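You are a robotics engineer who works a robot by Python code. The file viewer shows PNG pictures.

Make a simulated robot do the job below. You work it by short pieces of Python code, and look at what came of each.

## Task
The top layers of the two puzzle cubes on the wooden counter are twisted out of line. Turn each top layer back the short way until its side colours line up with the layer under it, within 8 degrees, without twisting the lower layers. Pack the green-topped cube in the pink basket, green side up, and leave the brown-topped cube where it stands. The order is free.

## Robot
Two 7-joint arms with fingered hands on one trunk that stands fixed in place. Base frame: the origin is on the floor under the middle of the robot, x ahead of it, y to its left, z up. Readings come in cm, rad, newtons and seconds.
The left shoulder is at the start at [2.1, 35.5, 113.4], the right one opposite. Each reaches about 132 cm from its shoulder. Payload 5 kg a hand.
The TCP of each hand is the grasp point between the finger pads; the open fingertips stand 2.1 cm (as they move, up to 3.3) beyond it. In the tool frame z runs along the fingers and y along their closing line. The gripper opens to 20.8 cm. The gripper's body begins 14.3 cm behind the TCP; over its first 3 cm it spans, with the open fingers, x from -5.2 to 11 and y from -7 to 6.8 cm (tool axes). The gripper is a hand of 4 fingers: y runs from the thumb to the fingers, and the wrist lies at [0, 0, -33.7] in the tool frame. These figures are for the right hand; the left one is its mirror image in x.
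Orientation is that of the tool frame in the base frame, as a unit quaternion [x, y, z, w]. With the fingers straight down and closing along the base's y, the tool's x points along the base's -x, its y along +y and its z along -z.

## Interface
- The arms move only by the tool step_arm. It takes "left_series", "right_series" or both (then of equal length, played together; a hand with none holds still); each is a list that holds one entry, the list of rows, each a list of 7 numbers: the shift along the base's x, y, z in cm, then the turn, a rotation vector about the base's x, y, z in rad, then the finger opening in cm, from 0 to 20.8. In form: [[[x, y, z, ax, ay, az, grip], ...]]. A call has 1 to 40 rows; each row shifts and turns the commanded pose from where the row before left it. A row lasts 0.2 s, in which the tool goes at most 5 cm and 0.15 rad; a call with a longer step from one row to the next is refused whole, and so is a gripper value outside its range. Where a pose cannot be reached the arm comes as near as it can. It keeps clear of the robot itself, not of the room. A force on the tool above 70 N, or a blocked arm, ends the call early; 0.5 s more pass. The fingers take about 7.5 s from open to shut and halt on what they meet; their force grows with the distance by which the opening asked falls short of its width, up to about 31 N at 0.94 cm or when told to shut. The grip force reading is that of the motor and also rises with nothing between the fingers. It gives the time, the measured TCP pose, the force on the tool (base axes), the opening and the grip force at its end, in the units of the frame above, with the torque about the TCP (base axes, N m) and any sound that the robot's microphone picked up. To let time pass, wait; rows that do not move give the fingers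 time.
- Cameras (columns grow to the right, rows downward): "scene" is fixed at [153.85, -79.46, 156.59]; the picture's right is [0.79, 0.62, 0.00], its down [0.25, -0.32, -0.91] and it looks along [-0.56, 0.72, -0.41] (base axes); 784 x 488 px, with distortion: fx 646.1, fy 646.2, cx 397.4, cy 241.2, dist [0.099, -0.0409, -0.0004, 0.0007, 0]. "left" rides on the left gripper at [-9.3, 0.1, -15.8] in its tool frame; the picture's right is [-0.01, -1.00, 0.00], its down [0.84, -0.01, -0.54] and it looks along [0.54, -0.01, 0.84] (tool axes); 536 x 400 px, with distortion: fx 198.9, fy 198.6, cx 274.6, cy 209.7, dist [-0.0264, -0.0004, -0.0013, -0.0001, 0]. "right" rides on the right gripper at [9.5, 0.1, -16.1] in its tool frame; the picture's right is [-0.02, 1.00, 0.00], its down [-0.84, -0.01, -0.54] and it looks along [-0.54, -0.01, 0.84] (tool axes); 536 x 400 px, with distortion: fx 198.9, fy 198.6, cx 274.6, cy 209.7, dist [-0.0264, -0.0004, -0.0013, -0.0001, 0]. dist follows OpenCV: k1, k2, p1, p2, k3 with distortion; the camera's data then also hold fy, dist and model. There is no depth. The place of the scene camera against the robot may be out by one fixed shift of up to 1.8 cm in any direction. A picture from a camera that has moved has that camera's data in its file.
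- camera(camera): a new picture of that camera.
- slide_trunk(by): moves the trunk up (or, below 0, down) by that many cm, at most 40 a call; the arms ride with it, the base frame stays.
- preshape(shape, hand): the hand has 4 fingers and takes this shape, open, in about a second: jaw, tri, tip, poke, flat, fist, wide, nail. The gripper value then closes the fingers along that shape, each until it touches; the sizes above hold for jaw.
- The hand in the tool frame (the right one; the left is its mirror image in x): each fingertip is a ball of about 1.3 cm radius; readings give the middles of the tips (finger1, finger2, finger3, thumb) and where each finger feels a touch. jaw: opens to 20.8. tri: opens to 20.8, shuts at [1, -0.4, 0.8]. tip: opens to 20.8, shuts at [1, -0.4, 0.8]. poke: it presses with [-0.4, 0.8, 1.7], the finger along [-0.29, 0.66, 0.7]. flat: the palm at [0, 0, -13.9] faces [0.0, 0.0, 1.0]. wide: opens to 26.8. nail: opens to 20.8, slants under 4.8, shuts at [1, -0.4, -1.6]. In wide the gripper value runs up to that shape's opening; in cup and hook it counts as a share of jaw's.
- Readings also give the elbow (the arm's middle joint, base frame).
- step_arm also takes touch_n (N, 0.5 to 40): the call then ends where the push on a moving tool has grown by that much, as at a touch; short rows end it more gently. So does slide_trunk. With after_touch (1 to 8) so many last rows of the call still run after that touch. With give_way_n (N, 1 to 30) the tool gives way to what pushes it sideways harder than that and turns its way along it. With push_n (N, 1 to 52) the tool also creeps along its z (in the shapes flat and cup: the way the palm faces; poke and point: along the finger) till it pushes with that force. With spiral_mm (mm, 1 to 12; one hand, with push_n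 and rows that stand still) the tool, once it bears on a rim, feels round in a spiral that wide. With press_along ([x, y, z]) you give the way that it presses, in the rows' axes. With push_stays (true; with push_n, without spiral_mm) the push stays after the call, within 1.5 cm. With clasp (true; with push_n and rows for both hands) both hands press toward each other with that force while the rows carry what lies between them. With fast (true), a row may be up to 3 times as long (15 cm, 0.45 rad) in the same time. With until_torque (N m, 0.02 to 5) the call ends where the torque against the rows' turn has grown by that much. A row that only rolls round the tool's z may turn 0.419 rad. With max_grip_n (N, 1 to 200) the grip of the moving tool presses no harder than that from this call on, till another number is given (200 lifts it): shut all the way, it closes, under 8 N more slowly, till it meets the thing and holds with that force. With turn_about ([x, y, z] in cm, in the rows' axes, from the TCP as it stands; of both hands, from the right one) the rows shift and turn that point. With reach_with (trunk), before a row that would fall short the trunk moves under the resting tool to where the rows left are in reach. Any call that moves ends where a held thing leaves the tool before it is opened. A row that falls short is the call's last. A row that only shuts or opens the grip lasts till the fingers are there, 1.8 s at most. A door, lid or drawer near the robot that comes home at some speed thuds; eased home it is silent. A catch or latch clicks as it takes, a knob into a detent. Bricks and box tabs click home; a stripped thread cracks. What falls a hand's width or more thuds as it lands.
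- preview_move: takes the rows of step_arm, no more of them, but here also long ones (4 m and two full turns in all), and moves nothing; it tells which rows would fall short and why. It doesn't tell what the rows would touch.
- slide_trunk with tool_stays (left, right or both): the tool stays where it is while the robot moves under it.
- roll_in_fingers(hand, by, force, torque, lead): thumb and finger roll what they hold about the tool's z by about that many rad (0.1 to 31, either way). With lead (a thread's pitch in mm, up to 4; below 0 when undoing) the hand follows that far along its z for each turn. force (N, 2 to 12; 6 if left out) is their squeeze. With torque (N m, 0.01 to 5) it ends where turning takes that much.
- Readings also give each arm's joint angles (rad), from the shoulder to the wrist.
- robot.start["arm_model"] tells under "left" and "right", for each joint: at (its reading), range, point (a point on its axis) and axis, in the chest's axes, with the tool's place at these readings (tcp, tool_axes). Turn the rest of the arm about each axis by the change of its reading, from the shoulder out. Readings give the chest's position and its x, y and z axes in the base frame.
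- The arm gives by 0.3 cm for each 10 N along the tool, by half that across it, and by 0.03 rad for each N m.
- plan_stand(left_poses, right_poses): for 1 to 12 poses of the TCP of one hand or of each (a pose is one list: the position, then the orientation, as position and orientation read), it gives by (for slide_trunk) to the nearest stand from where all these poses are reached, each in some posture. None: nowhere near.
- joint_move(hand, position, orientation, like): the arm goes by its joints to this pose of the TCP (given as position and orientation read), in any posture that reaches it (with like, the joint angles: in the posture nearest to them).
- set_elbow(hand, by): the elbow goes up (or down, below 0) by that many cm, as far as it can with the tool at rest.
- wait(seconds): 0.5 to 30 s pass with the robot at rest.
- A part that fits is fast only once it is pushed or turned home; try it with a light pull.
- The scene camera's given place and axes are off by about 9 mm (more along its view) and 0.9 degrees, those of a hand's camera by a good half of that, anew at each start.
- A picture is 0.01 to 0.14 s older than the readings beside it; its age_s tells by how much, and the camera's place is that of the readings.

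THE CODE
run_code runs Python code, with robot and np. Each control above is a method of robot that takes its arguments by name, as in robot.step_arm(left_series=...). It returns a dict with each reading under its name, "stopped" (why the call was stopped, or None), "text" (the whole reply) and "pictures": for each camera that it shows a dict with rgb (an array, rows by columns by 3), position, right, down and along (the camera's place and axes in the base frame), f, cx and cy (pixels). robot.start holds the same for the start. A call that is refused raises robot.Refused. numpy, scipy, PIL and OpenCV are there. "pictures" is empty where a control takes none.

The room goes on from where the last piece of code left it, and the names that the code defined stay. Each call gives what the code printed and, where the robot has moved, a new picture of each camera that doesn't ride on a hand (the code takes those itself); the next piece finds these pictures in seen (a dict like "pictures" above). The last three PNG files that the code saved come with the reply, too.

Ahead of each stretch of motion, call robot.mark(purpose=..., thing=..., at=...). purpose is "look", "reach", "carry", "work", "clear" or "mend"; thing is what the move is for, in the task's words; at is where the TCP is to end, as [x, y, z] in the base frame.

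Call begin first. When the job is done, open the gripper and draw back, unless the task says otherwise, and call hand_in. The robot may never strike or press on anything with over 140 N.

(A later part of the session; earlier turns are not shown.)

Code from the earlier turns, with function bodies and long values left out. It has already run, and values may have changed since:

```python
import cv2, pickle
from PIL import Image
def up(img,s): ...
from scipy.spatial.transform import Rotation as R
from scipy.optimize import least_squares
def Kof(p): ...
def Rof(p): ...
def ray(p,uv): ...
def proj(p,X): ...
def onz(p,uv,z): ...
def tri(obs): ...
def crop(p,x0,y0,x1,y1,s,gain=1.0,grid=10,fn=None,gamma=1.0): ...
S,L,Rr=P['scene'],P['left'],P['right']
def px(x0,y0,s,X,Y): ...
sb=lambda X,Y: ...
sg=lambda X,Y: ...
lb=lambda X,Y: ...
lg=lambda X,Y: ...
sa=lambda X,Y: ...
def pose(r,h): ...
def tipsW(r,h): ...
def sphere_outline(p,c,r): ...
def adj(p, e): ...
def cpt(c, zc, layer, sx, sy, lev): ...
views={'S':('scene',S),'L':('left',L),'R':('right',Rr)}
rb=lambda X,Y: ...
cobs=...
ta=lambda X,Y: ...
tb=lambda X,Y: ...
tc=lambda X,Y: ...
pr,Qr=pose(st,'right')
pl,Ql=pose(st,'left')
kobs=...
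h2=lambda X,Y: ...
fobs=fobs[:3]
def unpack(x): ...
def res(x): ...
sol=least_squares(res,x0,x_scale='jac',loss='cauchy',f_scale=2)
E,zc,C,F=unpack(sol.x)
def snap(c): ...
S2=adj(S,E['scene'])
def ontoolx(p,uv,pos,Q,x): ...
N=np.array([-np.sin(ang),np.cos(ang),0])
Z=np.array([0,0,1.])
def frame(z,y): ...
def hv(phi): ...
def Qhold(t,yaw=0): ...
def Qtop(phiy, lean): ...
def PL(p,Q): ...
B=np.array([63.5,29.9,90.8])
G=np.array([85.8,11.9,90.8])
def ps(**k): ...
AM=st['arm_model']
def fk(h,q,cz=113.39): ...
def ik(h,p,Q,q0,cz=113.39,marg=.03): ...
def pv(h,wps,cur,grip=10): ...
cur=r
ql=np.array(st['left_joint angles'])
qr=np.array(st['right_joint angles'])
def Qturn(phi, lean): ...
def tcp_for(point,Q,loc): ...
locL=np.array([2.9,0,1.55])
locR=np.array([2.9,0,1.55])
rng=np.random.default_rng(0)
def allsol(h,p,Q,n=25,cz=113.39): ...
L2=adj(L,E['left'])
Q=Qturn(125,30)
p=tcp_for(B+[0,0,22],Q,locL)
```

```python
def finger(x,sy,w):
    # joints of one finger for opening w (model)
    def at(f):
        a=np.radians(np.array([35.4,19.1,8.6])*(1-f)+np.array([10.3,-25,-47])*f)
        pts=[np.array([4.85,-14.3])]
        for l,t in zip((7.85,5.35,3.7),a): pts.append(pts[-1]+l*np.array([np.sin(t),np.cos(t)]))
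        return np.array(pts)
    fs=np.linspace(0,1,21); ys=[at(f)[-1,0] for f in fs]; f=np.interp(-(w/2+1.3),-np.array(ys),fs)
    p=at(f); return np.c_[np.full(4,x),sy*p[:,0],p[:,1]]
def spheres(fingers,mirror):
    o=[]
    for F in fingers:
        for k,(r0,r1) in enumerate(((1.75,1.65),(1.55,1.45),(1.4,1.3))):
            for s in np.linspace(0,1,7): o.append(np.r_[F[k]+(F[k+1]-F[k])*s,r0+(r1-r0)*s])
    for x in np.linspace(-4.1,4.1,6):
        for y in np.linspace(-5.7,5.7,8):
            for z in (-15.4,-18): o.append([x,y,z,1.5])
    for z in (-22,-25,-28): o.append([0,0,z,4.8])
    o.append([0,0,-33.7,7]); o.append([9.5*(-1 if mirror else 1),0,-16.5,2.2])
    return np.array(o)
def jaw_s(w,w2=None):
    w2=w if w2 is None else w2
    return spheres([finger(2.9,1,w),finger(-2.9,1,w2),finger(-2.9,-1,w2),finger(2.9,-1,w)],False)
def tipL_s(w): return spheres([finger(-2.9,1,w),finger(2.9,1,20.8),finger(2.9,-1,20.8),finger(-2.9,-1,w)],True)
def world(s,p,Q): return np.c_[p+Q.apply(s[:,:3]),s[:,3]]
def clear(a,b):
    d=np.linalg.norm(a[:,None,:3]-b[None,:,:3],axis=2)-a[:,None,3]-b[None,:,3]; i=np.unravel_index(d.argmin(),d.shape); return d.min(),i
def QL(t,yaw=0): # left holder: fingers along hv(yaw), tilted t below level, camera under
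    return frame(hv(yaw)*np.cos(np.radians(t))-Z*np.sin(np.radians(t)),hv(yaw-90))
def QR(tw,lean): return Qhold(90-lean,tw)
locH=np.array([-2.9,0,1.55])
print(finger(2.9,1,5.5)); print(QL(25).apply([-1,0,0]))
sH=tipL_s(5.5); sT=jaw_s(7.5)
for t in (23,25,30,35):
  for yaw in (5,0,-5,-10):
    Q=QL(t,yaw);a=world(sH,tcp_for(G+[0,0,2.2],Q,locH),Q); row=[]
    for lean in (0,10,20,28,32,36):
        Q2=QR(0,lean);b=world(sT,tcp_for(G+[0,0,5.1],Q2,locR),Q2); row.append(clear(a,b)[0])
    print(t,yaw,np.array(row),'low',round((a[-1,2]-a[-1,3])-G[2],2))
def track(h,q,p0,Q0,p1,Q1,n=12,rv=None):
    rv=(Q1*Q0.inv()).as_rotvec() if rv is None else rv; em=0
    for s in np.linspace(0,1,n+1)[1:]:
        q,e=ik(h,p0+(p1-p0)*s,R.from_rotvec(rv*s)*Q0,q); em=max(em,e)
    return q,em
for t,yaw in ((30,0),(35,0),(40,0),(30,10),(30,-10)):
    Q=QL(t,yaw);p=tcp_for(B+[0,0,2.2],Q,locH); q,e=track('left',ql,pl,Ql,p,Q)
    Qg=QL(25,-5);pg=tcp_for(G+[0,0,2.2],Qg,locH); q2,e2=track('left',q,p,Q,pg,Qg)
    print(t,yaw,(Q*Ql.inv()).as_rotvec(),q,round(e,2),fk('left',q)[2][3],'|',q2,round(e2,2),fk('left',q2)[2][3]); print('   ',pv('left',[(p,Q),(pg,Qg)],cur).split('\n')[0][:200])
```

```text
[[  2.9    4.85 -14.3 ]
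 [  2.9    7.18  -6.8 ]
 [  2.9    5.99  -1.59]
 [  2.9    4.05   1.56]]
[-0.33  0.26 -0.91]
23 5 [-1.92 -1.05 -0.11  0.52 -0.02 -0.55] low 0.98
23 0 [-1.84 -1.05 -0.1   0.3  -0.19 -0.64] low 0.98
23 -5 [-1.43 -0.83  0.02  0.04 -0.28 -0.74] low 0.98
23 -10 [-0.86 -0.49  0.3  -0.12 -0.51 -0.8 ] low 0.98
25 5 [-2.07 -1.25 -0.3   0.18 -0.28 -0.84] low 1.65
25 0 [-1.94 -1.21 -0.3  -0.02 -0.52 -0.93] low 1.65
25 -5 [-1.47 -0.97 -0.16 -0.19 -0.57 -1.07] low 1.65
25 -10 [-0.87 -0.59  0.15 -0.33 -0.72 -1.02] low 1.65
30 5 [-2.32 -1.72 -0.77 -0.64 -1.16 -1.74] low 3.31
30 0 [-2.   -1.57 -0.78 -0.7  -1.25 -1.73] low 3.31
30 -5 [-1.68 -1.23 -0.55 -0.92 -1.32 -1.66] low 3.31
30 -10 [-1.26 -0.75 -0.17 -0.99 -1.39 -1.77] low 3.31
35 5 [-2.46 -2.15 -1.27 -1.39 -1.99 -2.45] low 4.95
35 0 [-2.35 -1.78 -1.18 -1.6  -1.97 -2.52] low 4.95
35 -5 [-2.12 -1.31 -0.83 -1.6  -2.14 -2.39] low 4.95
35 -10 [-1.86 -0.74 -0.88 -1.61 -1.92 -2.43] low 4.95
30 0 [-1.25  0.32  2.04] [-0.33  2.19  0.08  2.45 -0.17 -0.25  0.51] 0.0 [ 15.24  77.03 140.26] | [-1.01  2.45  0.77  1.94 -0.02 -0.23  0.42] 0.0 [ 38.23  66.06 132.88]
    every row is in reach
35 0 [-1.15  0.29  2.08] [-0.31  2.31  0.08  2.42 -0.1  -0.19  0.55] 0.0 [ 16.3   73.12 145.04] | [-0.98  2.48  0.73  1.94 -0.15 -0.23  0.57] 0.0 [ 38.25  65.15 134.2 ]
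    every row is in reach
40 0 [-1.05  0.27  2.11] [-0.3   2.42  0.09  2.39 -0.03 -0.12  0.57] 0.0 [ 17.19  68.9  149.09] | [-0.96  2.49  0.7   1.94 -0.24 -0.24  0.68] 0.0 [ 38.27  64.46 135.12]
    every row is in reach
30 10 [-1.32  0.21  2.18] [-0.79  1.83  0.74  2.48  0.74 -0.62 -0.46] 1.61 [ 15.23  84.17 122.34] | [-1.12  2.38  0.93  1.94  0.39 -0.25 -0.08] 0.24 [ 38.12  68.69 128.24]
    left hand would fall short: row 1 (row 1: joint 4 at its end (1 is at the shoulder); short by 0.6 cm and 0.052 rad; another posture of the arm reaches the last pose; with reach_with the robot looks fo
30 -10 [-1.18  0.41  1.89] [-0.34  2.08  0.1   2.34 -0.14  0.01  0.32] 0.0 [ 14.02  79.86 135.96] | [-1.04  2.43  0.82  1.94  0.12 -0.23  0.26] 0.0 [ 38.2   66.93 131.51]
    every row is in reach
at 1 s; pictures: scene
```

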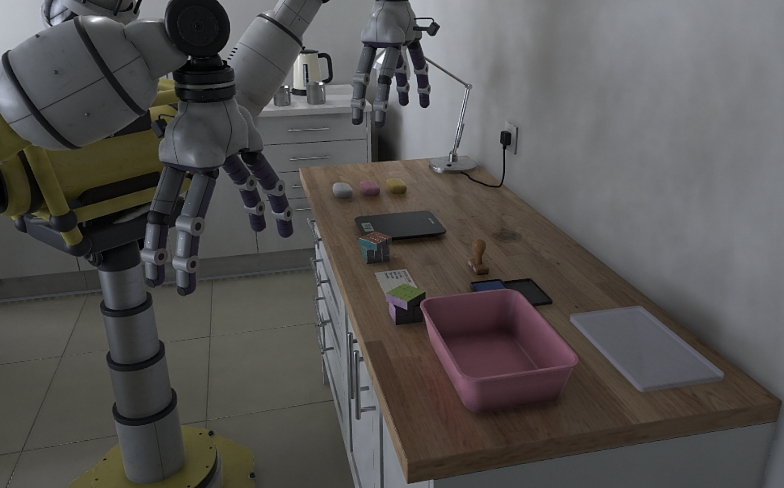

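```python
def tipR_s(w): return spheres([finger(2.9,1,w),finger(-2.9,1,20.8),finger(-2.9,-1,20.8),finger(2.9,-1,w)],False)
def jawL_s(w):
    s=jaw_s(w); s[:,0]*=-1; return s
sH=tipR_s(5.5); sT=jawL_s(7.5)
for t in (10,15,20,23,26,30):
  for yaw in (0,5,10):
    Q=Qhold(t,yaw);p=tcp_for(B+[0,0,2.2],Q,locR);a=world(sH,p,Q); row=[]
    for lean in (-10,0,10,20,30):
        c=[]
        for phi in (125,107,88):
            Q2=Qturn(phi,lean);b=world(sT,tcp_for(B+[0,0,5.1],Q2,locL),Q2); c.append(clear(a,b)[0])
        row.append(min(c))
    q,e=track('right',qr,pr,Qr,p,Q,n=8)
    print(t,yaw,np.array(row),q,round(e,2),fk('right',q)[2][3],pv('right',[(p+[0,0,8]-N*6,Q),(p,Q)],cur).split('\n')[0][:130])
print('air')
sH=jawL_s(5.5);sT=jaw_s(5.5,4.6)
for t in (10,20,25,30,35):
    row=[]
    for lean in (30,35,40):
        Q=Qturn(90,90-t);a=world(sH,tcp_for(G+[0,0,2.3],Q,locH),Q)
        Q2=QR(-3,lean);b=world(sT,tcp_for(G+[0,0,5.1],Q2,locR),Q2);row.append(clear(a,b)[0])
    print(t,np.array(row))
```

```text
10 0 [-1.45 -0.76  0.17  0.93  1.07] [ 0.29 -0.28 -0.65  2.05 -2.83  1.06  1.35] 2.56 [ 18.48 -19.41  67.71] right hand would fall short: row 1, 2 (row 1: joint 5 at its end (1 is at the shoulder); short by 2.1 cm and 0.07 rad; another pos
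10 5 [-1.62 -0.63  0.29  0.92  1.4 ] [ 0.36 -0.21 -0.71  2.05 -2.83  1.06  1.45] 0.12 [ 22.   -22.51  68.12] every row is in reach
10 10 [-1.76 -0.82  0.17  1.    1.62] [ 0.96  0.24 -1.22  2.03 -2.83  0.75  2.28] 0.0 [ 44.08 -44.29  85.56] every row is in reach
15 0 [-1.65 -1.18 -0.29  0.58  0.91] [ 0.96  0.14 -1.16  2.04 -2.83  1.06  2.3 ] 1.87 [ 44.62 -39.07  85.21] right hand would fall short: row 2 (row 2: joint 5 at its end (1 is at the shoulder); short by 7.2 cm and 0.0 rad; another posture
15 5 [-1.93 -0.97 -0.09  0.6   0.91] [ 0.92  0.16 -1.15  2.04 -2.83  0.98  2.24] 0.0 [ 43.54 -40.    83.77] every row is in reach
15 10 [-2.15 -1.24 -0.25  0.7   0.83] [ 1.13  0.26 -1.32  2.02 -2.75  0.8   2.4 ] 0.0 [ 47.93 -44.94  92.77] every row is in reach
20 0 [-1.77 -1.55 -0.73  0.22  0.36] [ 1.29  0.18 -1.44  2.03 -2.82  1.05  2.68] 0.0 [ 51.03 -41.08  99.62] every row is in reach
20 5 [-2.2  -1.37 -0.51  0.33  0.17] [ 1.23  0.21 -1.37  2.02 -2.74  0.96  2.52] 0.0 [ 49.96 -42.58  96.82] every row is in reach
20 10 [-2.48 -1.67 -0.69  0.22  0.05] [ 1.23  0.24 -1.36  2.   -2.63  0.85  2.41] 0.0 [ 49.81 -44.29  97.22] every row is in reach
23 0 [-2.11 -1.71 -0.97 -0.08 -0.01] [ 1.43  0.18 -1.53  2.02 -2.73  1.03  2.78] 0.0 [ 52.48 -40.9  106.45] every row is in reach
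23 5 [-2.3  -1.6  -0.77  0.11 -0.17] [ 1.33  0.21 -1.43  2.   -2.66  0.96  2.58] 0.0 [ 51.39 -42.45 101.68] every row is in reach
23 10 [-2.52 -1.92 -0.98 -0.08 -0.38] [ 1.29  0.23 -1.38  1.98 -2.56  0.87  2.41] 0.0 [ 50.72 -43.76  99.85] every row is in reach
26 0 [-2.35 -1.81 -1.19 -0.36 -0.5 ] [ 1.51  0.17 -1.57  2.   -2.64  1.02  2.81] 0.0 [ 52.92 -40.31 110.32] every row is in reach
26 5 [-2.31 -1.83 -1.02 -0.18 -0.52] [ 1.41  0.2  -1.46  1.98 -2.58  0.96  2.59] 0.0 [ 52.18 -41.96 105.32] every row is in reach
26 10 [-2.55 -2.17 -1.27 -0.37 -0.72] [ 1.34  0.22 -1.4   1.96 -2.48  0.9   2.41] 0.0 [ 51.47 -43.15 102.47] every row is in reach
30 0 [-2.68 -1.9  -1.43 -0.71 -1.01] [ 1.55  0.15 -1.55  1.96 -2.52  1.03  2.75] 0.0 [ 53.07 -39.38 112.1 ] every row is in reach
30 5 [-2.93 -2.11 -1.35 -0.58 -1.17] [ 1.47  0.18 -1.48  1.95 -2.46  0.97  2.58] 0.0 [ 52.71 -41.   108.58] every row is in reach
30 10 [-2.68 -2.46 -1.66 -0.76 -1.21] [ 1.41  0.2  -1.42  1.93 -2.38  0.92  2.39] 0.0 [ 52.21 -42.17 105.69] every row is in reach
air
10 [2.44 2.9  3.32]
20 [1.67 2.13 2.52]
25 [1.26 1.72 1.81]
30 [0.81 1.26 1.05]
35 [0.36 0.66 0.15]
at 1 s; pictures: scene
```

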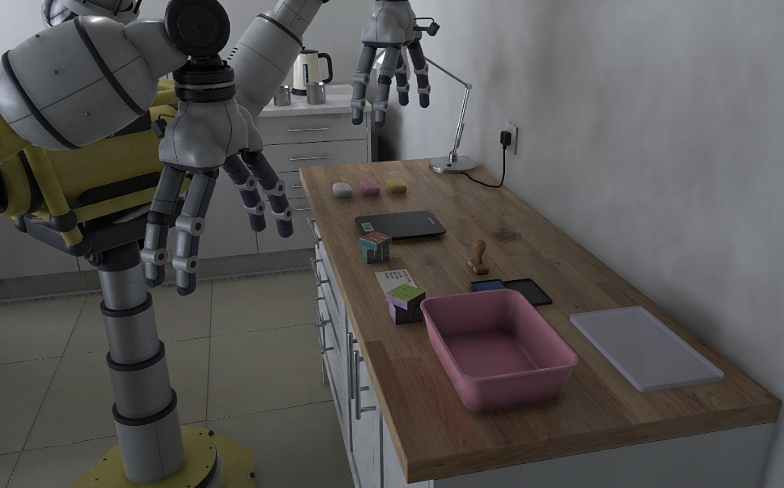

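```python
from scipy.spatial.transform import Slerp
from scipy.interpolate import PchipInterpolator
def ease(n):
    v=np.minimum(np.minimum(np.arange(1,n+1),np.arange(n,0,-1)),max(1,min(4,n//3+1))).astype(float); return np.r_[0,np.cumsum(v)/v.sum()]
def path(start,wps,n,ts=None):
    ps_=np.array([start[0]]+[w[0] for w in wps],float); Qs=[start[1]]+[w[1] for w in wps]
    if ts is None:
        d=[max(np.linalg.norm(ps_[i+1]-ps_[i])/5,(Qs[i+1]*Qs[i].inv()).magnitude()/.15,1e-3) for i in range(len(wps))]
        ts=np.r_[0,np.cumsum(d)/np.sum(d)]
    ts=np.array(ts,float); ts[-1]=1; s=np.clip(ease(n),0,1)
    pp=PchipInterpolator(ts,ps_)(s); qq=Slerp(ts,R.concatenate(Qs))(s)
    return [(pp[i],qq[i]) for i in range(n+1)]
def torows(poses,grip):
    n=len(poses)-1; g=np.broadcast_to(grip,(n,))
    return [[float(v) for v in np.r_[poses[i+1][0]-poses[i][0],(poses[i+1][1]*poses[i][1].inv()).as_rotvec(),g[i]]] for i in range(n)]
def show(r,hs=('left','right')):
    print('stopped:',r['stopped'],'clock',r['clock'])
    for l in r['text'].split('\n'):
        if l.startswith(('chest axes','trunk','clock')): continue
        if l.startswith(('left_','right_')) and not l.startswith(hs): continue
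        print(' ',l)
cmd={'left':pose(cur,'left'),'right':pose(cur,'right')}
Q=Qhold(16,7); wr=[(tcp_for(B-9*N+[0,0,5],Q,locR),Q)]
Q=Qturn(123,28); wl=[(tcp_for(B+[0,0,17]+2*hv(213),Q,locL),Q)]
PR=path(cmd['right'],wr,24);PLf=path(cmd['left'],wl,24)
rr_=torows(PR,9.5);rl_=torows(PLf,8.0)
print(min(clear(world(tipR_s(9.5),*a),world(jawL_s(max(8,20.8-.55*i)),*b))[0] for i,(a,b) in enumerate(zip(PR,PLf))))
t=robot.preview_move(left_series=[rl_],right_series=[rr_])['text'];print(t)
if t.startswith('every row'):
    robot.mark(purpose='reach',thing='brown-topped cube',at=[float(v) for v in wr[0][0]])
    cur=robot.step_arm(left_series=[rl_],right_series=[rr_]); show(cur)
    cmd={'left':PLf[-1],'right':PR[-1]}; print(cmd['left'][0],cmd['right'][0])
    s2,l2,r2=snap('scene'),snap('left'),snap('right'); rd2=cur
    crop(s2,230,100,450,320,5,gain=1.5,gamma=.8,grid=50,fn='a.png')
    crop(l2,0,0,536,400,2,gain=1.2,gamma=.9,grid=50,fn='b.png')
    crop(r2,0,0,536,400,2,gain=1.3,gamma=.8,grid=50,fn='c.png');
```

```text
6.317733260618363
every row is in reach
left fingertips at the last pose, as now bent (base frame): [[67.4, 41.3, 111.3], [62.3, 41.8, 108.6], [60.0, 18.5, 108.6], [65.2, 18.0, 111.3]]
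right fingertips at the last pose, as now bent (base frame): [[47.8, 28.5, 96.0], [48.6, 29.8, 101.6], [68.4, 17.7, 101.6], [67.6, 16.2, 96.0]]
stopped: None clock 6.2
  left_position: [63.42, 29.86, 110.51]
  left_orientation: [0.045, 0.969, -0.013, 0.242]
  left_force: [0.3, 0.3, -0.1]
  left_torque: [-0.07, 0.0, 0.02]
  left_grip_width: 7.91
  left_finger_force: 0.1
  left_shape: jaw
  left_fingertips: [[-2.92, 5.16, 0.85], [2.93, 5.15, 0.91], [2.88, -5.2, 0.92], [-3.03, -5.12, 0.8]]
  left_joint angles: [-0.401, 2.379, 0.805, 2.155, -1.262, 1.073, -0.524]
  left_elbow: [19.69, 68.84, 147.76]
  right_position: [57.57, 22.18, 99.01]
  right_orientation: [-0.39, 0.698, 0.293, 0.524]
  right_force: [-0.8, 0.5, -0.5]
  right_torque: [0.11, -0.08, -0.07]
  right_grip_width: 9.45
  right_finger_force: 0.1
  right_shape: tip
  right_fingertips: [[2.86, 5.99, 0.82], [-2.84, 6.05, 0.85], [-2.91, -6.01, 0.8], [2.85, -6.13, 0.8]]
  right_joint angles: [1.152, 0.353, -1.306, 2.248, -2.772, 0.979, 2.503]
  right_elbow: [47.47, -49.95, 94.36]
  left joints allow a turn about the tool's z of: [2.443, -3.665]
  right joints allow a turn about the tool's z of: [1.571, -5.76]
  chest position: [0.15, 0.07, 113.39]
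[ 63.33  29.92 110.53] [57.52 22.28 99.01]
at 6 s; pictures: scene, a.png, b.png, c.png
```

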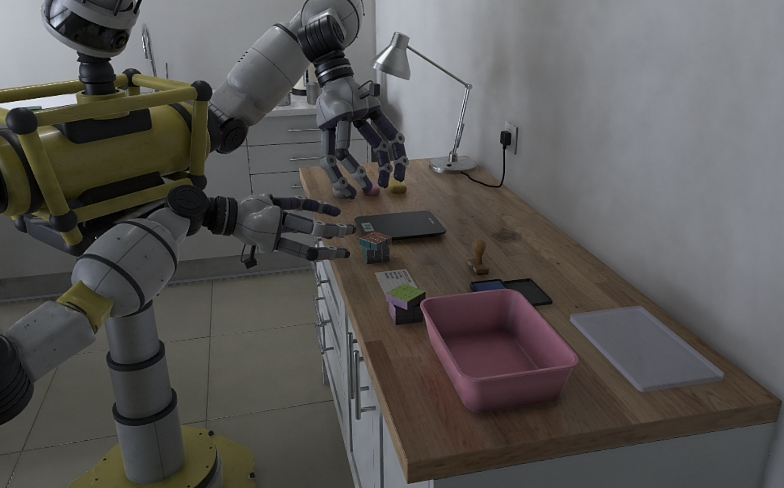

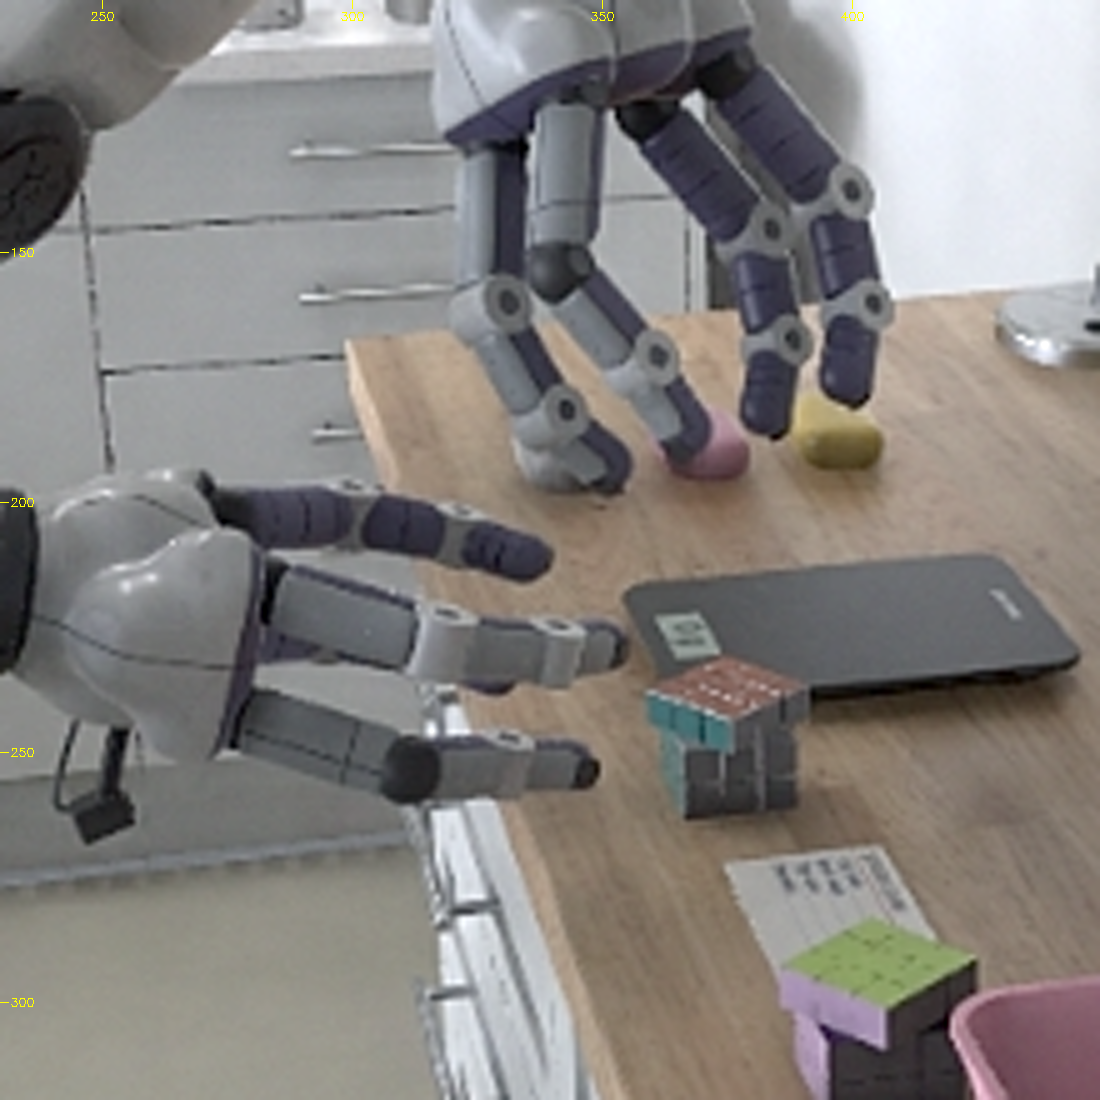

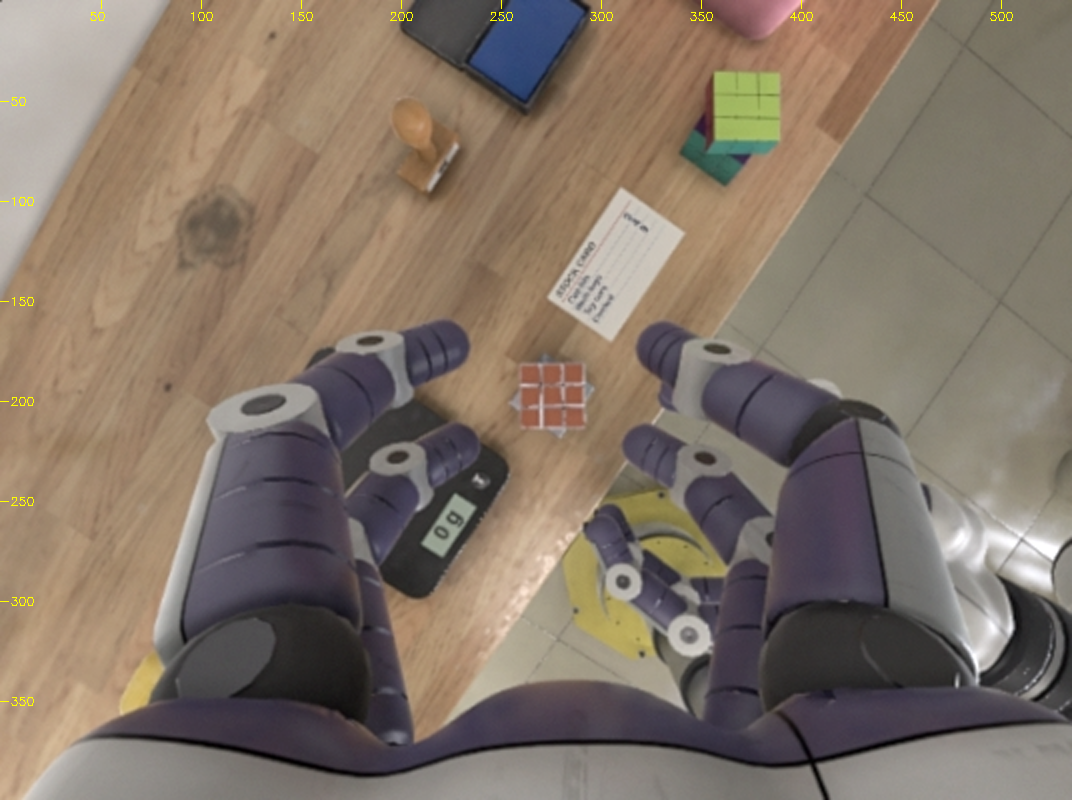

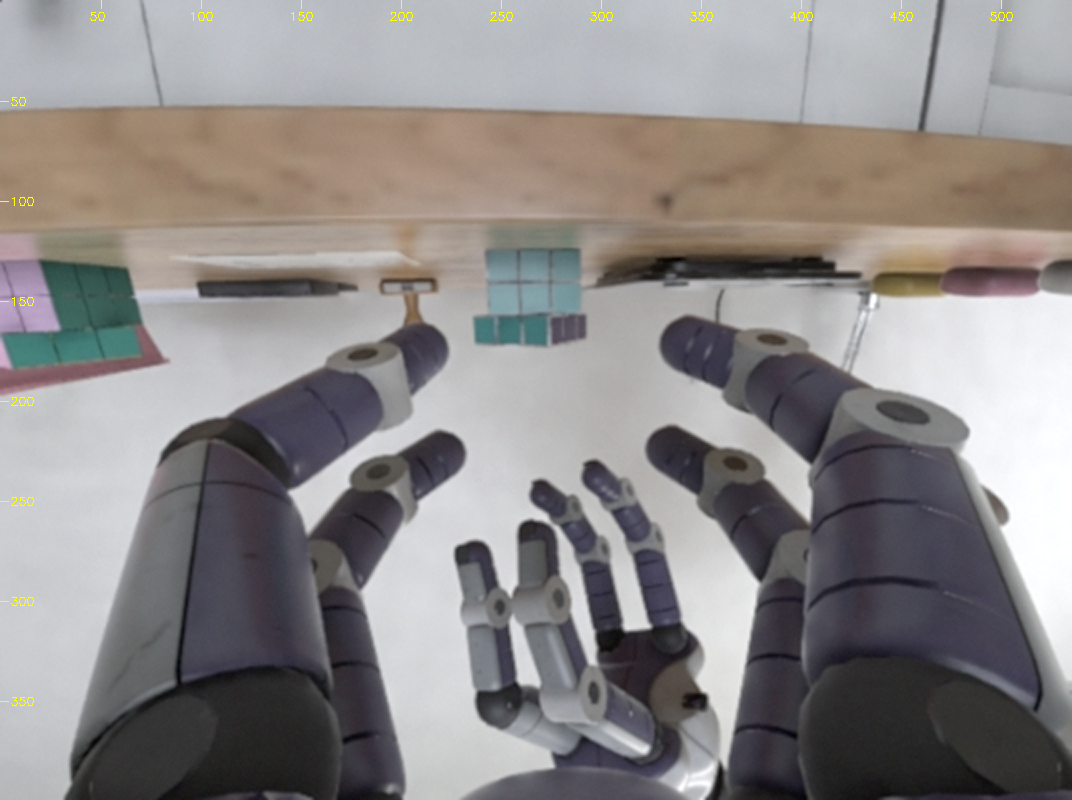

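```python
p_,Q_=pose(cur,'left'); l2a=adj(l2,E['left'])
for n,q,x in [('f1 dip',(370,341),-4.5),('f1 pip',(263,404),-4.7),('th dip',(716,349),-4.5),('f2 dip',(397,457),1.3),('f3 dip',(705,459),1.3)]:
    print(n,ontoolx(l2a,h2(*q),p_,Q_,x))
a=crop(l2,250,172,302,224,14,gain=1.1,gamma=1); b=crop(l2,334,30,400,96,11,gain=1.1,gamma=.9)
b=np.pad(b,((0,2),(0,0),(0,0)))
Image.fromarray(np.hstack([a,b])).save('a.png')
a=crop(r2,230,115,300,185,10,gain=1.2,gamma=1); b=crop(r2,0,120,75,190,10,gain=1.3,gamma=.9)
Image.fromarray(np.hstack([a,b])).save('b.png')
im=crop(r2,215,220,335,320,10,gain=1.2,gamma=.9)
r2a=adj(r2,E['right'])
for t in tipsW(cur,'left'):
    cv2.polylines(im,[((sphere_outline(r2a,t,1.3)-[215,220]+.5)*10).astype(np.int32)],True,(255,0,0),1)
Image.fromarray(im).save('c.png')
```

```text
f1 dip [-4.5   6.92 -2.86]
f1 pip [-4.7   7.84 -7.92]
th dip [-4.5  -5.95 -3.3 ]
f2 dip [ 1.3   7.15 -2.46]
f3 dip [ 1.3  -7.13 -2.45]
at 6 s; pictures: a.png, b.png, c.png
```

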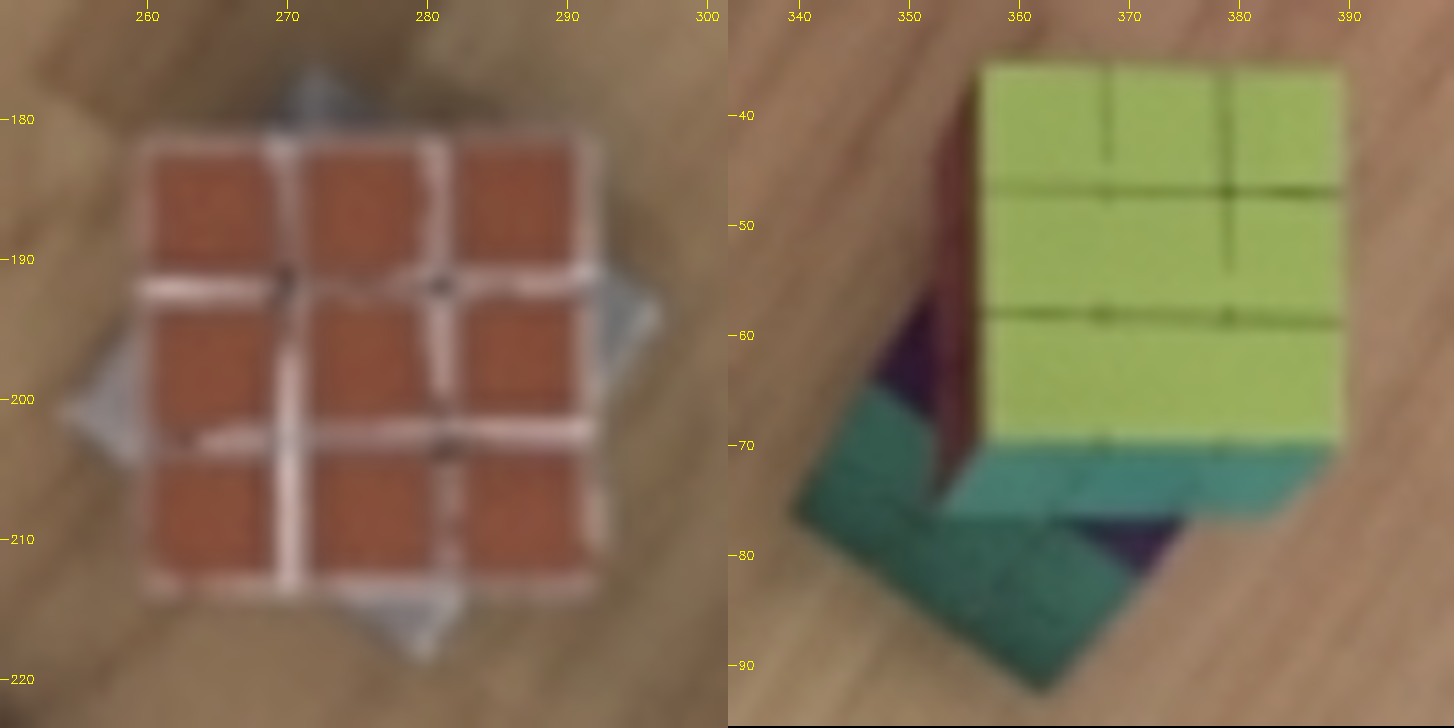

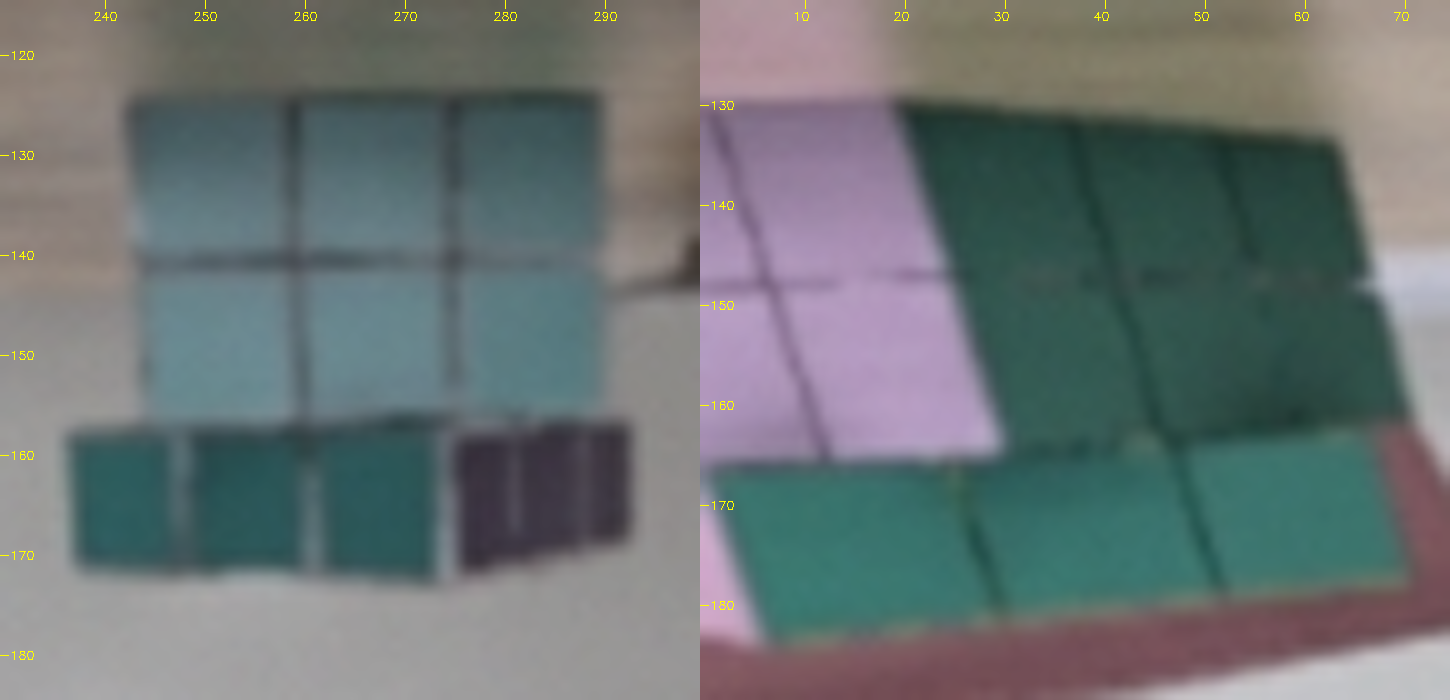

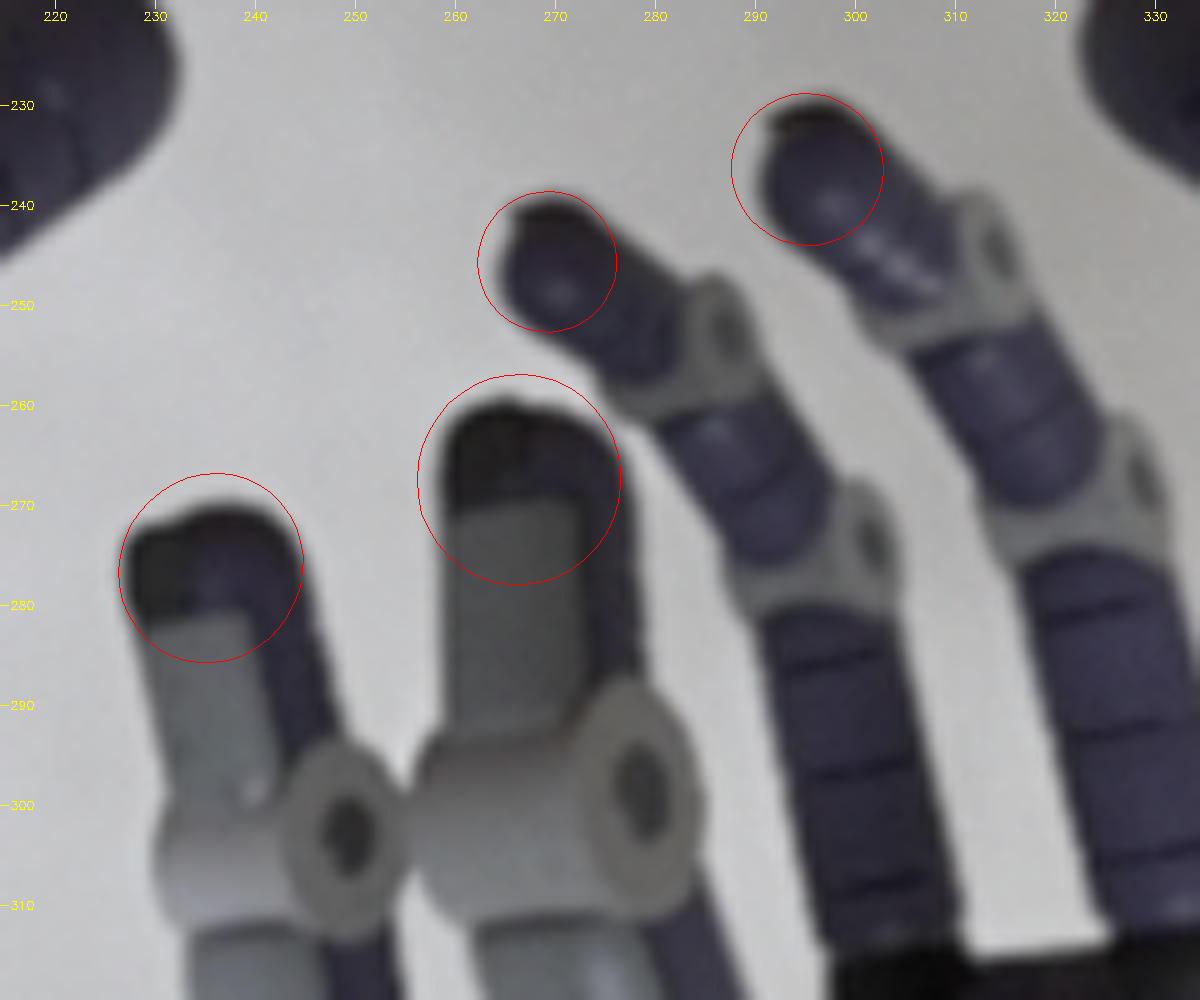

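```python
views.update({'S2':('scene',s2),'L2':('left',l2),'R2':('right',r2)})
cobs=[o for o in cobs if o[:6] not in (('R','g','t',1,-1,3),('S','g','l',-1,-1,0))]
def add(v,cn,x0,y0,s,off,lst):
    for l,sx,sy,lev,X,Y in lst: cobs.append((v,cn,l,sx,sy,lev,px(x0,y0,s,X-off,Y)))
k=1/3
add('L2','b',250,172,14,0,[('t',1,1,3,138,135),('t',1,-1,3,598,133),('t',-1,-1,3,603,595),('t',-1,1,3,143,598),('t',k,k,3,287,286),('t',k,-k,3,441,286),('t',-k,-k,3,445,442),('t',-k,k,3,288,442),('l',1,1,2,316,60),('l',1,-1,2,667,315),('l',-1,-1,2,425,668),('l',-1,1,2,55,413)])
add('L2','g',334,30,11,728,[('t',1,1,3,978,63),('t',1,-1,3,1345,68),('t',-1,-1,3,1345,443),('t',-1,1,3,984,443),('t',k,k,3,1107,189),('t',k,-k,3,1227,191),('t',-k,-k,3,1228,318),('t',-k,k,3,1105,315),('t',-1,1,2,935,518),('t',-1,-1,2,1272,522),('l',-1,1,0,788,513),('l',-1,-1,0,1043,697),('l',-1,1,2,868,378),('l',-1,-1,2,1143,580)])
add('R2','b',230,115,10,0,[('l',1,-1,0,124,95),('l',-1,-1,0,603,90),('l',1,-1,2,142,422),('l',-1,-1,2,603,415),('l',k,-1,1,296,261),('l',-k,-1,1,453,258),('t',1,-1,2,65,432),('t',1,-1,3,73,572),('t',-1,-1,3,445,588),('t',-1,-1,2,445,427),('t',-1,1,2,633,423),('t',-1,1,3,631,543)])
add('R2','g',0,120,10,700,[('l',-1,-1,0,897,98),('l',-1,1,0,1338,138),('l',-1,-1,1,953,275),('l',-1,-1,2,1007,450),('t',-1,-1,2,705,467),('t',-1,-1,3,765,647),('t',-1,1,3,1408,582),('t',-1,1,2,1372,430)])
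TL2,TR2=tipsW(rd2,'left'),tipsW(rd2,'right')
kobs=[o for o in kobs if o[0]=='S']
kobs+=[('R2',TL2[i],px(215,220,10,*q),1.2) for i,q in enumerate([(562,262),(826,170),(536,490),(217,585)])]
kobs+=[('S2',TL2[i],px(230,100,5,*q),1.) for i,q in enumerate([(847,378),(767,410),(603,463),(683,443)])]
kobs+=[('S2',TR2[i+1],px(230,100,5,*q),1.) for i,q in enumerate([(525,556),(600,645),(572,765)])]
kobs+=[('L2',TL2[i],h2(*q),1.8) for i,q in enumerate([(441,347),(457,446),(646,447),(665,349)])]
kobs+=[('R2',TR2[i],h2(*q),1.8) for i,q in enumerate([(690,342),(670,448),(442,453),(419,349)])]
fobs[0].append(('L2',h2(611,341)));fobs[1].append(('L2',h2(547,297)))
fobs=fobs[:2]+[[('L',h2(809,64)),('L2',h2(621,186))],[('L',h2(837,136)),('L2',h2(685,233))]]
x0=np.r_[sol.x[:29],np.array([onz(views[o[0][0]][1],o[0][1],90.5)[:2] for o in fobs]).ravel()]
sol=least_squares(res,x0,x_scale='jac',loss='soft_l1',f_scale=1.5); E,zc,C,F=unpack(sol.x)
sd=np.sqrt(np.diag(np.linalg.inv(sol.jac.T@sol.jac)))
print(np.sqrt(np.mean(sol.fun**2)),np.abs(sol.fun).max())
for k_ in E: print(k_,E[k_][:3],np.degrees(E[k_][3:]))
print(zc,sd[18])
for k_,i in (('b',19),('g',24)): print(k_,C[k_][:3],np.degrees(C[k_][3:]),sd[i:i+3],np.degrees(sd[i+3:i+5]))
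for o,q in zip(cobs+kobs+[o for f in fobs for o in f],sol.fun[18:].reshape(-1,2)):
    if np.abs(q).max()>1.8: print(o[:6],q)
l2a=adj(l2,E['left']);r2a=adj(r2,E['right']);s2a=adj(s2,E['scene']);p_,Q_=pose(rd2,'left')
for n,a,b in [('f1 dip',(370,341),(873,303)),('f1 pip',(263,404),(851,189)),('th dip',(716,349),(659,354)),('f2 dip',(397,457),(792,339)),('f3 dip',(705,459),(567,409))]:
    X,e=tri([(l2a,h2(*a)),(s2a,px(230,100,5,*b))]);print(n,Q_.inv().apply(X-p_),round(e[0],2))
for n,b,x in [('th pip',(578,264),-4.5),('f3 pip',(508,301),1.2),('f2 pip',(771,229),1.2)]: print(n,ontoolx(s2a,px(230,100,5,*b),p_,Q_,x))
```

```text
0.6450208067192646 2.785477674791025
scene [ 0.1   0.3  -0.53] [-0.72 -0.42 -0.8 ]
left [-0.42 -0.14 -1.33] [-0.09 -0.83 -0.57]
right [-0.31 -0.1  -0.15] [-0.16 -0.09 -0.52]
91.05155470003912 0.055436418709791595
b [63.67 29.41  5.56] [-39.61  -3.9 ] [0.05 0.07 0.03] [0.6  0.46]
g [86.13 11.24  5.52] [-38.9   -3.77] [0.08 0.09 0.03] [0.42 0.42]
('L', 'b', 't', 1, 1, 3) [1.97 0.1 ]
('R2', 'b', 't', -1, 1, 2) [-0.44 -2.13]
('S2', array([ 65.98,  24.48, 111.25]), (366.1, 188.1), 1.0) [ 1.46 -2.79]
f1 dip [-4.2   7.33 -2.  ] 0.03
f1 pip [-4.42  8.37 -7.32] 0.03
th dip [-4.2  -6.26 -2.63] 0.06
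f2 dip [ 1.65  7.34 -2.  ] 0.1
f3 dip [ 1.7  -7.36 -2.03] 0.05
th pip [-4.5  -9.12 -7.32]
f3 pip [ 1.2  -8.78 -7.34]
f2 pip [ 1.2   8.03 -7.26]
at 6 s; pictures: none, as the robot has not moved
```

```python
from functools import lru_cache
from scipy.spatial.distance import cdist
from scipy.optimize import differential_evolution
B=np.array([C['b'][0],C['b'][1],zc]);G=np.array([C['g'][0],C['g'][1],zc])
ang=np.radians(-39.4); U=np.array([np.cos(ang),np.sin(ang),0]); N=np.array([-np.sin(ang),np.cos(ang),0])
def finger(x,sy,w,thumb=False):
    y=w/2+1.3; f=(y-5.17)/(11.7-5.17)
    a=np.array([[4.85,-14.3],[9.1,-7.3],[6.26,-2.6],[5.17,.82]]) if thumb else np.array([[4.85,-14.3],[8.4,-7.3],[7.33,-2.],[5.17,.82]])
    b=np.array([[4.85,-14.3],[10.4,-8.1],[11.1,-2.9],[11.7,.82]]) if thumb else np.array([[4.85,-14.3],[9.9,-8.1],[11.6,-2.85],[11.7,.82]])
    p=a+(b-a)*f; return np.c_[np.full(4,x),sy*p[:,0],p[:,1]]
def spheres(fingers,mirror):
    o=[]
    for F in fingers:
        for k,(r0,r1) in enumerate(((1.65,1.6),(1.45,1.4),(1.3,1.3))):
            for s in np.linspace(0,1,7): o.append(np.r_[F[k]+(F[k+1]-F[k])*s,r0+(r1-r0)*s])
    for x in np.linspace(-4.1,4.1,5):
        for y in np.linspace(-5.7,5.7,7):
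            for z in (-15.4,-18): o.append([x,y,z,1.5])
    for z in (-22,-25,-28): o.append([0,0,z,4.8])
    o.append([0,0,-33.7,7]); o.append([9.5,0,-16.5,2.2])
    return np.array(o)
@lru_cache(None)
def hand_s(h,w,w2=None):
    # w: thumb pair, w2: other pair
    w2=w if w2 is None else w2
    s=spheres([finger(2.9,1,w),finger(-2.9,1,w2),finger(-2.9,-1,w2),finger(2.9,-1,w,True)],False)
    if h=='left': s[:,0]*=-1
    return s
def clear(a,b):
    d=cdist(a[:,:3],b[:,:3])-a[:,None,3]-b[None,:,3]; i=np.unravel_index(d.argmin(),d.shape); return d.min(),i
locR=np.array([2.9,0,.82]);locL=np.array([2.9,0,.82]);locH=np.array([-2.9,0,.82])
def arr(x,k,det=False):
    t,psi,d,dl,lean,e=x
    Q=Qhold(t,psi);a=world(hand_s('right',5.5,4.8),tcp_for(B+d*N+[0,0,2.2],Q,locR),Q)
    c=[]
    for tw,w,w2 in ((0,7.,7.),(0,5.5,4.8),(-12,5.5,4.8),(-25,5.5,4.8),(-38,5.5,4.8),(-38,7.,7.)):
        Q2=Qturn(k+tw+dl,lean); b=world(hand_s('left',w2,w),tcp_for(B+e*hv(k+tw-90)+[0,0,5.1],Q2,locL),Q2); c.append(clear(a,b))
    if det: return c
    pen=max(0,abs(d)+4.05*np.tan(np.radians(abs(psi)))-2.2)+max(0,abs(e)+4.05*np.tan(np.radians(abs(dl)))-2.2)
    return -min(q[0] for q in c)+5*pen
for k in (125.5,35.5,215.5,305.5):
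  for lr in ((0,60),(-25,0)):
    s_=differential_evolution(arr,[(5,35),(0,18),(-2,2),(-15,8),lr,(-2,2)],args=(k,),maxiter=25,popsize=8,seed=1,polish=False)
    print(k,s_.x,round(-s_.fun,2))
```

```text
125.5 [ 5.64 16.48  0.79 -3.12  5.92 -1.94] -0.25
125.5 [  6.9   17.37   0.9  -11.14  -1.31  -1.4 ] -0.33
35.5 [18.58  7.94 -1.63 -7.94 59.52 -1.63] -0.34
35.5 [  5.22   2.09  -1.11 -14.13  -8.14  -0.22] -2.09
215.5 [ 5.25 12.34 -1.29 -4.76  0.4   1.74] -0.44
215.5 [  5.19   9.74  -1.48  -5.51 -24.46   1.8 ] 0.25
305.5 [ 9.49  3.02  0.05 -2.8   4.46 -1.28] -0.34
305.5 [ 6.25  2.47  0.39 -3.77 -1.89 -1.84] -0.31
at 6 s; pictures: none, as the robot has not moved
```

```python
def sdbox(Pw,c,yaw,half,z0,z1):
    d=Pw[:,:2]-np.array(c)[:2]; cs,sn=np.cos(yaw),np.sin(yaw)
    q=np.c_[np.abs(d@[cs,sn])-half[0],np.abs(d@[-sn,cs])-half[1],np.abs(Pw[:,2]-(z0+z1)/2)-(z1-z0)/2]
    return np.linalg.norm(np.maximum(q,0),axis=1)+np.minimum(q.max(1),0)-Pw[:,3]
def tiploc(i,w): return np.array([[-2.9,1,0],[2.9,1,0],[2.9,-1,0],[-2.9,-1,0]][i])*[1,w/2+1.3,0]+[0,0,.85]
ELB=np.array([41.5,62.2,132.0])
Qh=Qhold(16,7); HB=world(hand_s('right',5.5,4.8),tcp_for(np.array([0,0,2.2])-.5*N,Qh,locR),Qh)
Qc=cmd['left'][1]
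def push_eval(rv,i,w,det=False,far=False):
    Q=R.from_rotvec(rv)*Qc; s=hand_s('left',w); c=[];cc=[];ct=[];reach=0
    for a_,rad,h in ((103,5.0,9),(103,5.0,4.1),(80,4.6,4.1),(62,4.6,4.1),(65,5.6,5),(70,6,9)):
        p=tcp_for(rad*hv(a_)+[0,0,h],Q,tiploc(i,w)); b=world(s,p,Q); c.append(clear(HB,b)[0])
        m=np.ones(len(b),bool); m[21*i:21*i+4]=False
        rr=np.hypot(b[m,0],b[m,1]); cc.append((np.hypot(np.maximum(rr-3.93,0),np.maximum(b[m,2]-5.56,0))-b[m,3]).min())
        ct.append((b[:,2]-b[:,3]).min())
        reach=max(reach,np.linalg.norm(G+p+Q.apply([0,0,-33.7])-ELB))
    if det: return np.array(c),min(cc),min(ct),reach
    return -min(min(c),2.5)+3*max(0,.6-min(cc))+3*max(0,2.5-min(ct))+.8*np.linalg.norm(rv)+(max(0,reach-45.5) if far else 0)
best={}
for far in (False,True):
  for i in range(4):
    s_=differential_evolution(push_eval,[(-1.3,1.3)]*3,args=(i,7.8,False,far),maxiter=25,popsize=10,seed=1,polish=False)
    Q=R.from_rotvec(s_.x)*Qc; best[far,i]=Q
    M=np.array([U,N,Z])@Q.as_matrix()
    print(far,i,s_.x,round(s_.fun,2),push_eval(s_.x,i,7.8,True),'z',M[:,2],'y',M[:,1])
    for C0 in ((B,G) if far else (B,)):
        q,e=track('left',np.array(cur['left_joint angles']),*cmd['left'],tcp_for(C0+4.6*hv(62)+[0,0,4.1],Q,tiploc(i,7.8)),Q,n=6); f=fk('left',q)[2]
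        print('      ',q,round(e,2),f[3],f[5])
```

```text
False 0 [-0.67  0.89 -0.7 ] 2.74 (array([2.62, 2.  , 2.44, 1.97, 2.04, 1.94]), np.float64(-0.6077493652275885), np.float64(2.645231766393795), np.float64(72.24716151431029)) z [-0.06 -0.81 -0.59] y [-0.09  0.59 -0.8 ]
       [-1.    2.53  0.65  1.29 -0.1   1.68 -1.96] 0.0 [ 40.08  62.97 133.93] [ 83.41  50.63 119.9 ]
False 1 [-0.69 -0.07 -0.37] 2.39 (array([2.59, 3.12, 2.36, 1.99, 1.94, 1.93]), np.float64(-0.6314985189468512), np.float64(2.816996150263579), np.float64(47.16372873220611)) z [ 0.75 -0.34 -0.57] y [-0.08  0.8  -0.59]
       [-0.59  2.04  0.52  2.07 -0.5   0.47 -1.73] 0.0 [ 18.8   80.1  132.16] [ 55.39  53.13 119.48]
False 2 [0.49 0.91 1.29] 3.07 (array([1.93, 2.44, 2.34, 1.92, 1.99, 1.92]), np.float64(-0.6202498148662776), np.float64(2.5151443454751687), np.float64(89.71062042137739)) z [-0.7  -0.21 -0.68] y [-0.67 -0.12  0.73]
       [-1.12  2.54  1.12  1.43 -0.91  1.98  0.32] 9.42 [ 42.36  61.87 130.78] [ 79.89  33.58 126.52]
False 3 [-0.24  0.85  0.65] 5.04 (array([ 1.06, -0.49,  0.14, -0.37, -0.5 ,  1.93]), np.float64(-0.619378033936935), np.float64(2.5739381485732578), np.float64(66.433444075368)) z [-0.08 -0.36 -0.93] y [-0.96  0.27 -0.02]
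       [-0.74  2.52  0.61  1.64 -0.54  1.35 -0.51] 0.0 [ 33.36  63.45 142.72] [ 72.71  41.8  128.24]
True 0 [-1.12  0.25  0.5 ] 8.27 (array([-1.11, -0.06, -0.28, -0.32, -1.14, -0.64]), np.float64(-1.4083333333333332), np.float64(2.465559268650383), np.float64(45.50746333953935)) z [ 0.81 -0.23 -0.54] y [-0.56  0.02 -0.83]
       [-0.54  2.01  0.48  2.18 -0.83  0.32 -0.43] 0.0 [ 17.02  81.02 131.44] [ 51.45  51.41 118.61]
       [-1.03  2.52  0.88  1.65 -0.57  0.27 -0.51] 0.0 [ 40.36  62.87 133.53] [ 73.91  33.23 118.61]
True 1 [-0.67 -0.18 -0.38] 2.4 (array([2.59, 2.16, 2.48, 1.95, 2.02, 1.93]), np.float64(-0.6339489868329931), np.float64(2.815693604606814), np.float64(45.4048967503378)) z [ 0.81 -0.28 -0.52] y [-0.06  0.84 -0.54]
       [-0.6   1.96  0.54  2.16 -0.74  0.37 -1.6 ] 0.0 [ 16.83  81.92 129.16] [ 52.1   52.64 117.95]
       [-1.06  2.5   0.92  1.63 -0.46  0.3  -1.7 ] 0.0 [ 40.44  63.94 131.85] [ 74.57  34.47 117.95]
True 2 [-0.35 -0.82 -0.72] 6.73 (array([0.34, 1.25, 0.78, 0.23, 0.25, 1.1 ]), np.float64(-1.4166666666666665), np.float64(2.80627012337258), np.float64(45.497647011129814)) z [ 0.97 -0.14 -0.21] y [0.15 0.99 0.06]
       [-0.75  1.77  0.49  2.15 -2.5  -0.15 -0.76] 0.0 [ 12.63  85.19 119.79] [ 49.17  58.96 105.5 ]
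       [-1.12  2.43  0.75  1.71 -1.44 -0.32 -1.48] 0.0 [ 39.64  66.95 128.27] [ 71.63  40.79 105.5 ]
True 3 [ 1.06 -0.85 -1.3 ] 9.79 (array([0.81, 2.01, 1.43, 0.58, 1.2 , 0.36]), np.float64(-1.4166666666666665), np.float64(1.751583688317241), np.float64(45.84271454769043)) z [ 0.89  0.28 -0.36] y [0.35 0.11 0.93]
       [-0.72  1.88  0.62  2.46 -2.83  0.68 -1.61] 0.9 [ 16.13  83.44 124.59] [ 40.77  45.05 112.5 ]
       [-1.12  2.47  0.98  1.94 -2.79  0.69 -1.4 ] 0.0 [ 40.85  64.74 129.59] [ 63.23  26.88 112.5 ]
at 6 s; pictures: none, as the robot has not moved
```

```python
def jac(h,q):
    a,b,_=fk(h,q); J=np.zeros((6,7))
    for i in range(7):
        d=np.zeros(7);d[i]=1e-5; a2,b2,_=fk(h,q+d); W=b2@b.T; W0=b@b.T
        J[:,i]=np.r_[(a2-a)/100,(W[2,1]-W[1,2])/2,(W[0,2]-W[2,0])/2,(W[1,0]-W[0,1])/2]/1e-5
    return a,b,J
def sim(h,q,poses):
    lo,hi=np.array(AM[h]['range']).T; q=np.array(q,float); out=[]
    for p,Q in poses:
        for it in range(6):
            a,b,J=jac(h,q); e=np.r_[(p-a)/100,(Q*R.from_matrix(b).inv()).as_rotvec()]
            if np.linalg.norm(e)<2e-4: break
            for rep in range(2):
                dq=J.T@np.linalg.solve(J@J.T+1e-5*np.eye(6),e)
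                bad=((q+dq>hi-.03)&(dq>0))|((q+dq<lo+.03)&(dq<0))
                if not bad.any(): break
                J[:,bad]=0
            q=np.clip(q+dq,lo+.03,hi-.03)
        out.append(q.copy())
    return out
print(sim('left',ql,PLf)[-1],cur['left_joint angles']); print(sim('right',qr,PR)[-1],cur['right_joint angles'])
La=adj(L,E['left'])
print(tri([(s2a,(373.5,66.5)),(La,(32,348))]),tri([(s2a,(409,78)),(La,(2,304))]))
crop(s2,340,0,500,180,6,gain=1.1,grid=20,fn='a.png')
crop(s2,0,0,400,488,2,gain=1.3,grid=50,fn='b.png');
```

```text
[-0.26  2.51  0.61  2.16 -1.14  0.91 -0.6 ] [-0.401, 2.379, 0.805, 2.155, -1.262, 1.073, -0.524]
[ 1.3   0.38 -1.45  2.25 -2.82  0.93  2.69] [1.152, 0.353, -1.306, 2.248, -2.772, 0.979, 2.503]
(array([ 23.42,  79.44, 126.47]), [np.float64(0.13379985422185994), np.float64(0.13379985422185056)]) (array([ 35.94,  79.63, 124.8 ]), [np.float64(0.8985163809675888), np.float64(0.8985163809676278)])
at 6 s; pictures: a.png, b.png
```

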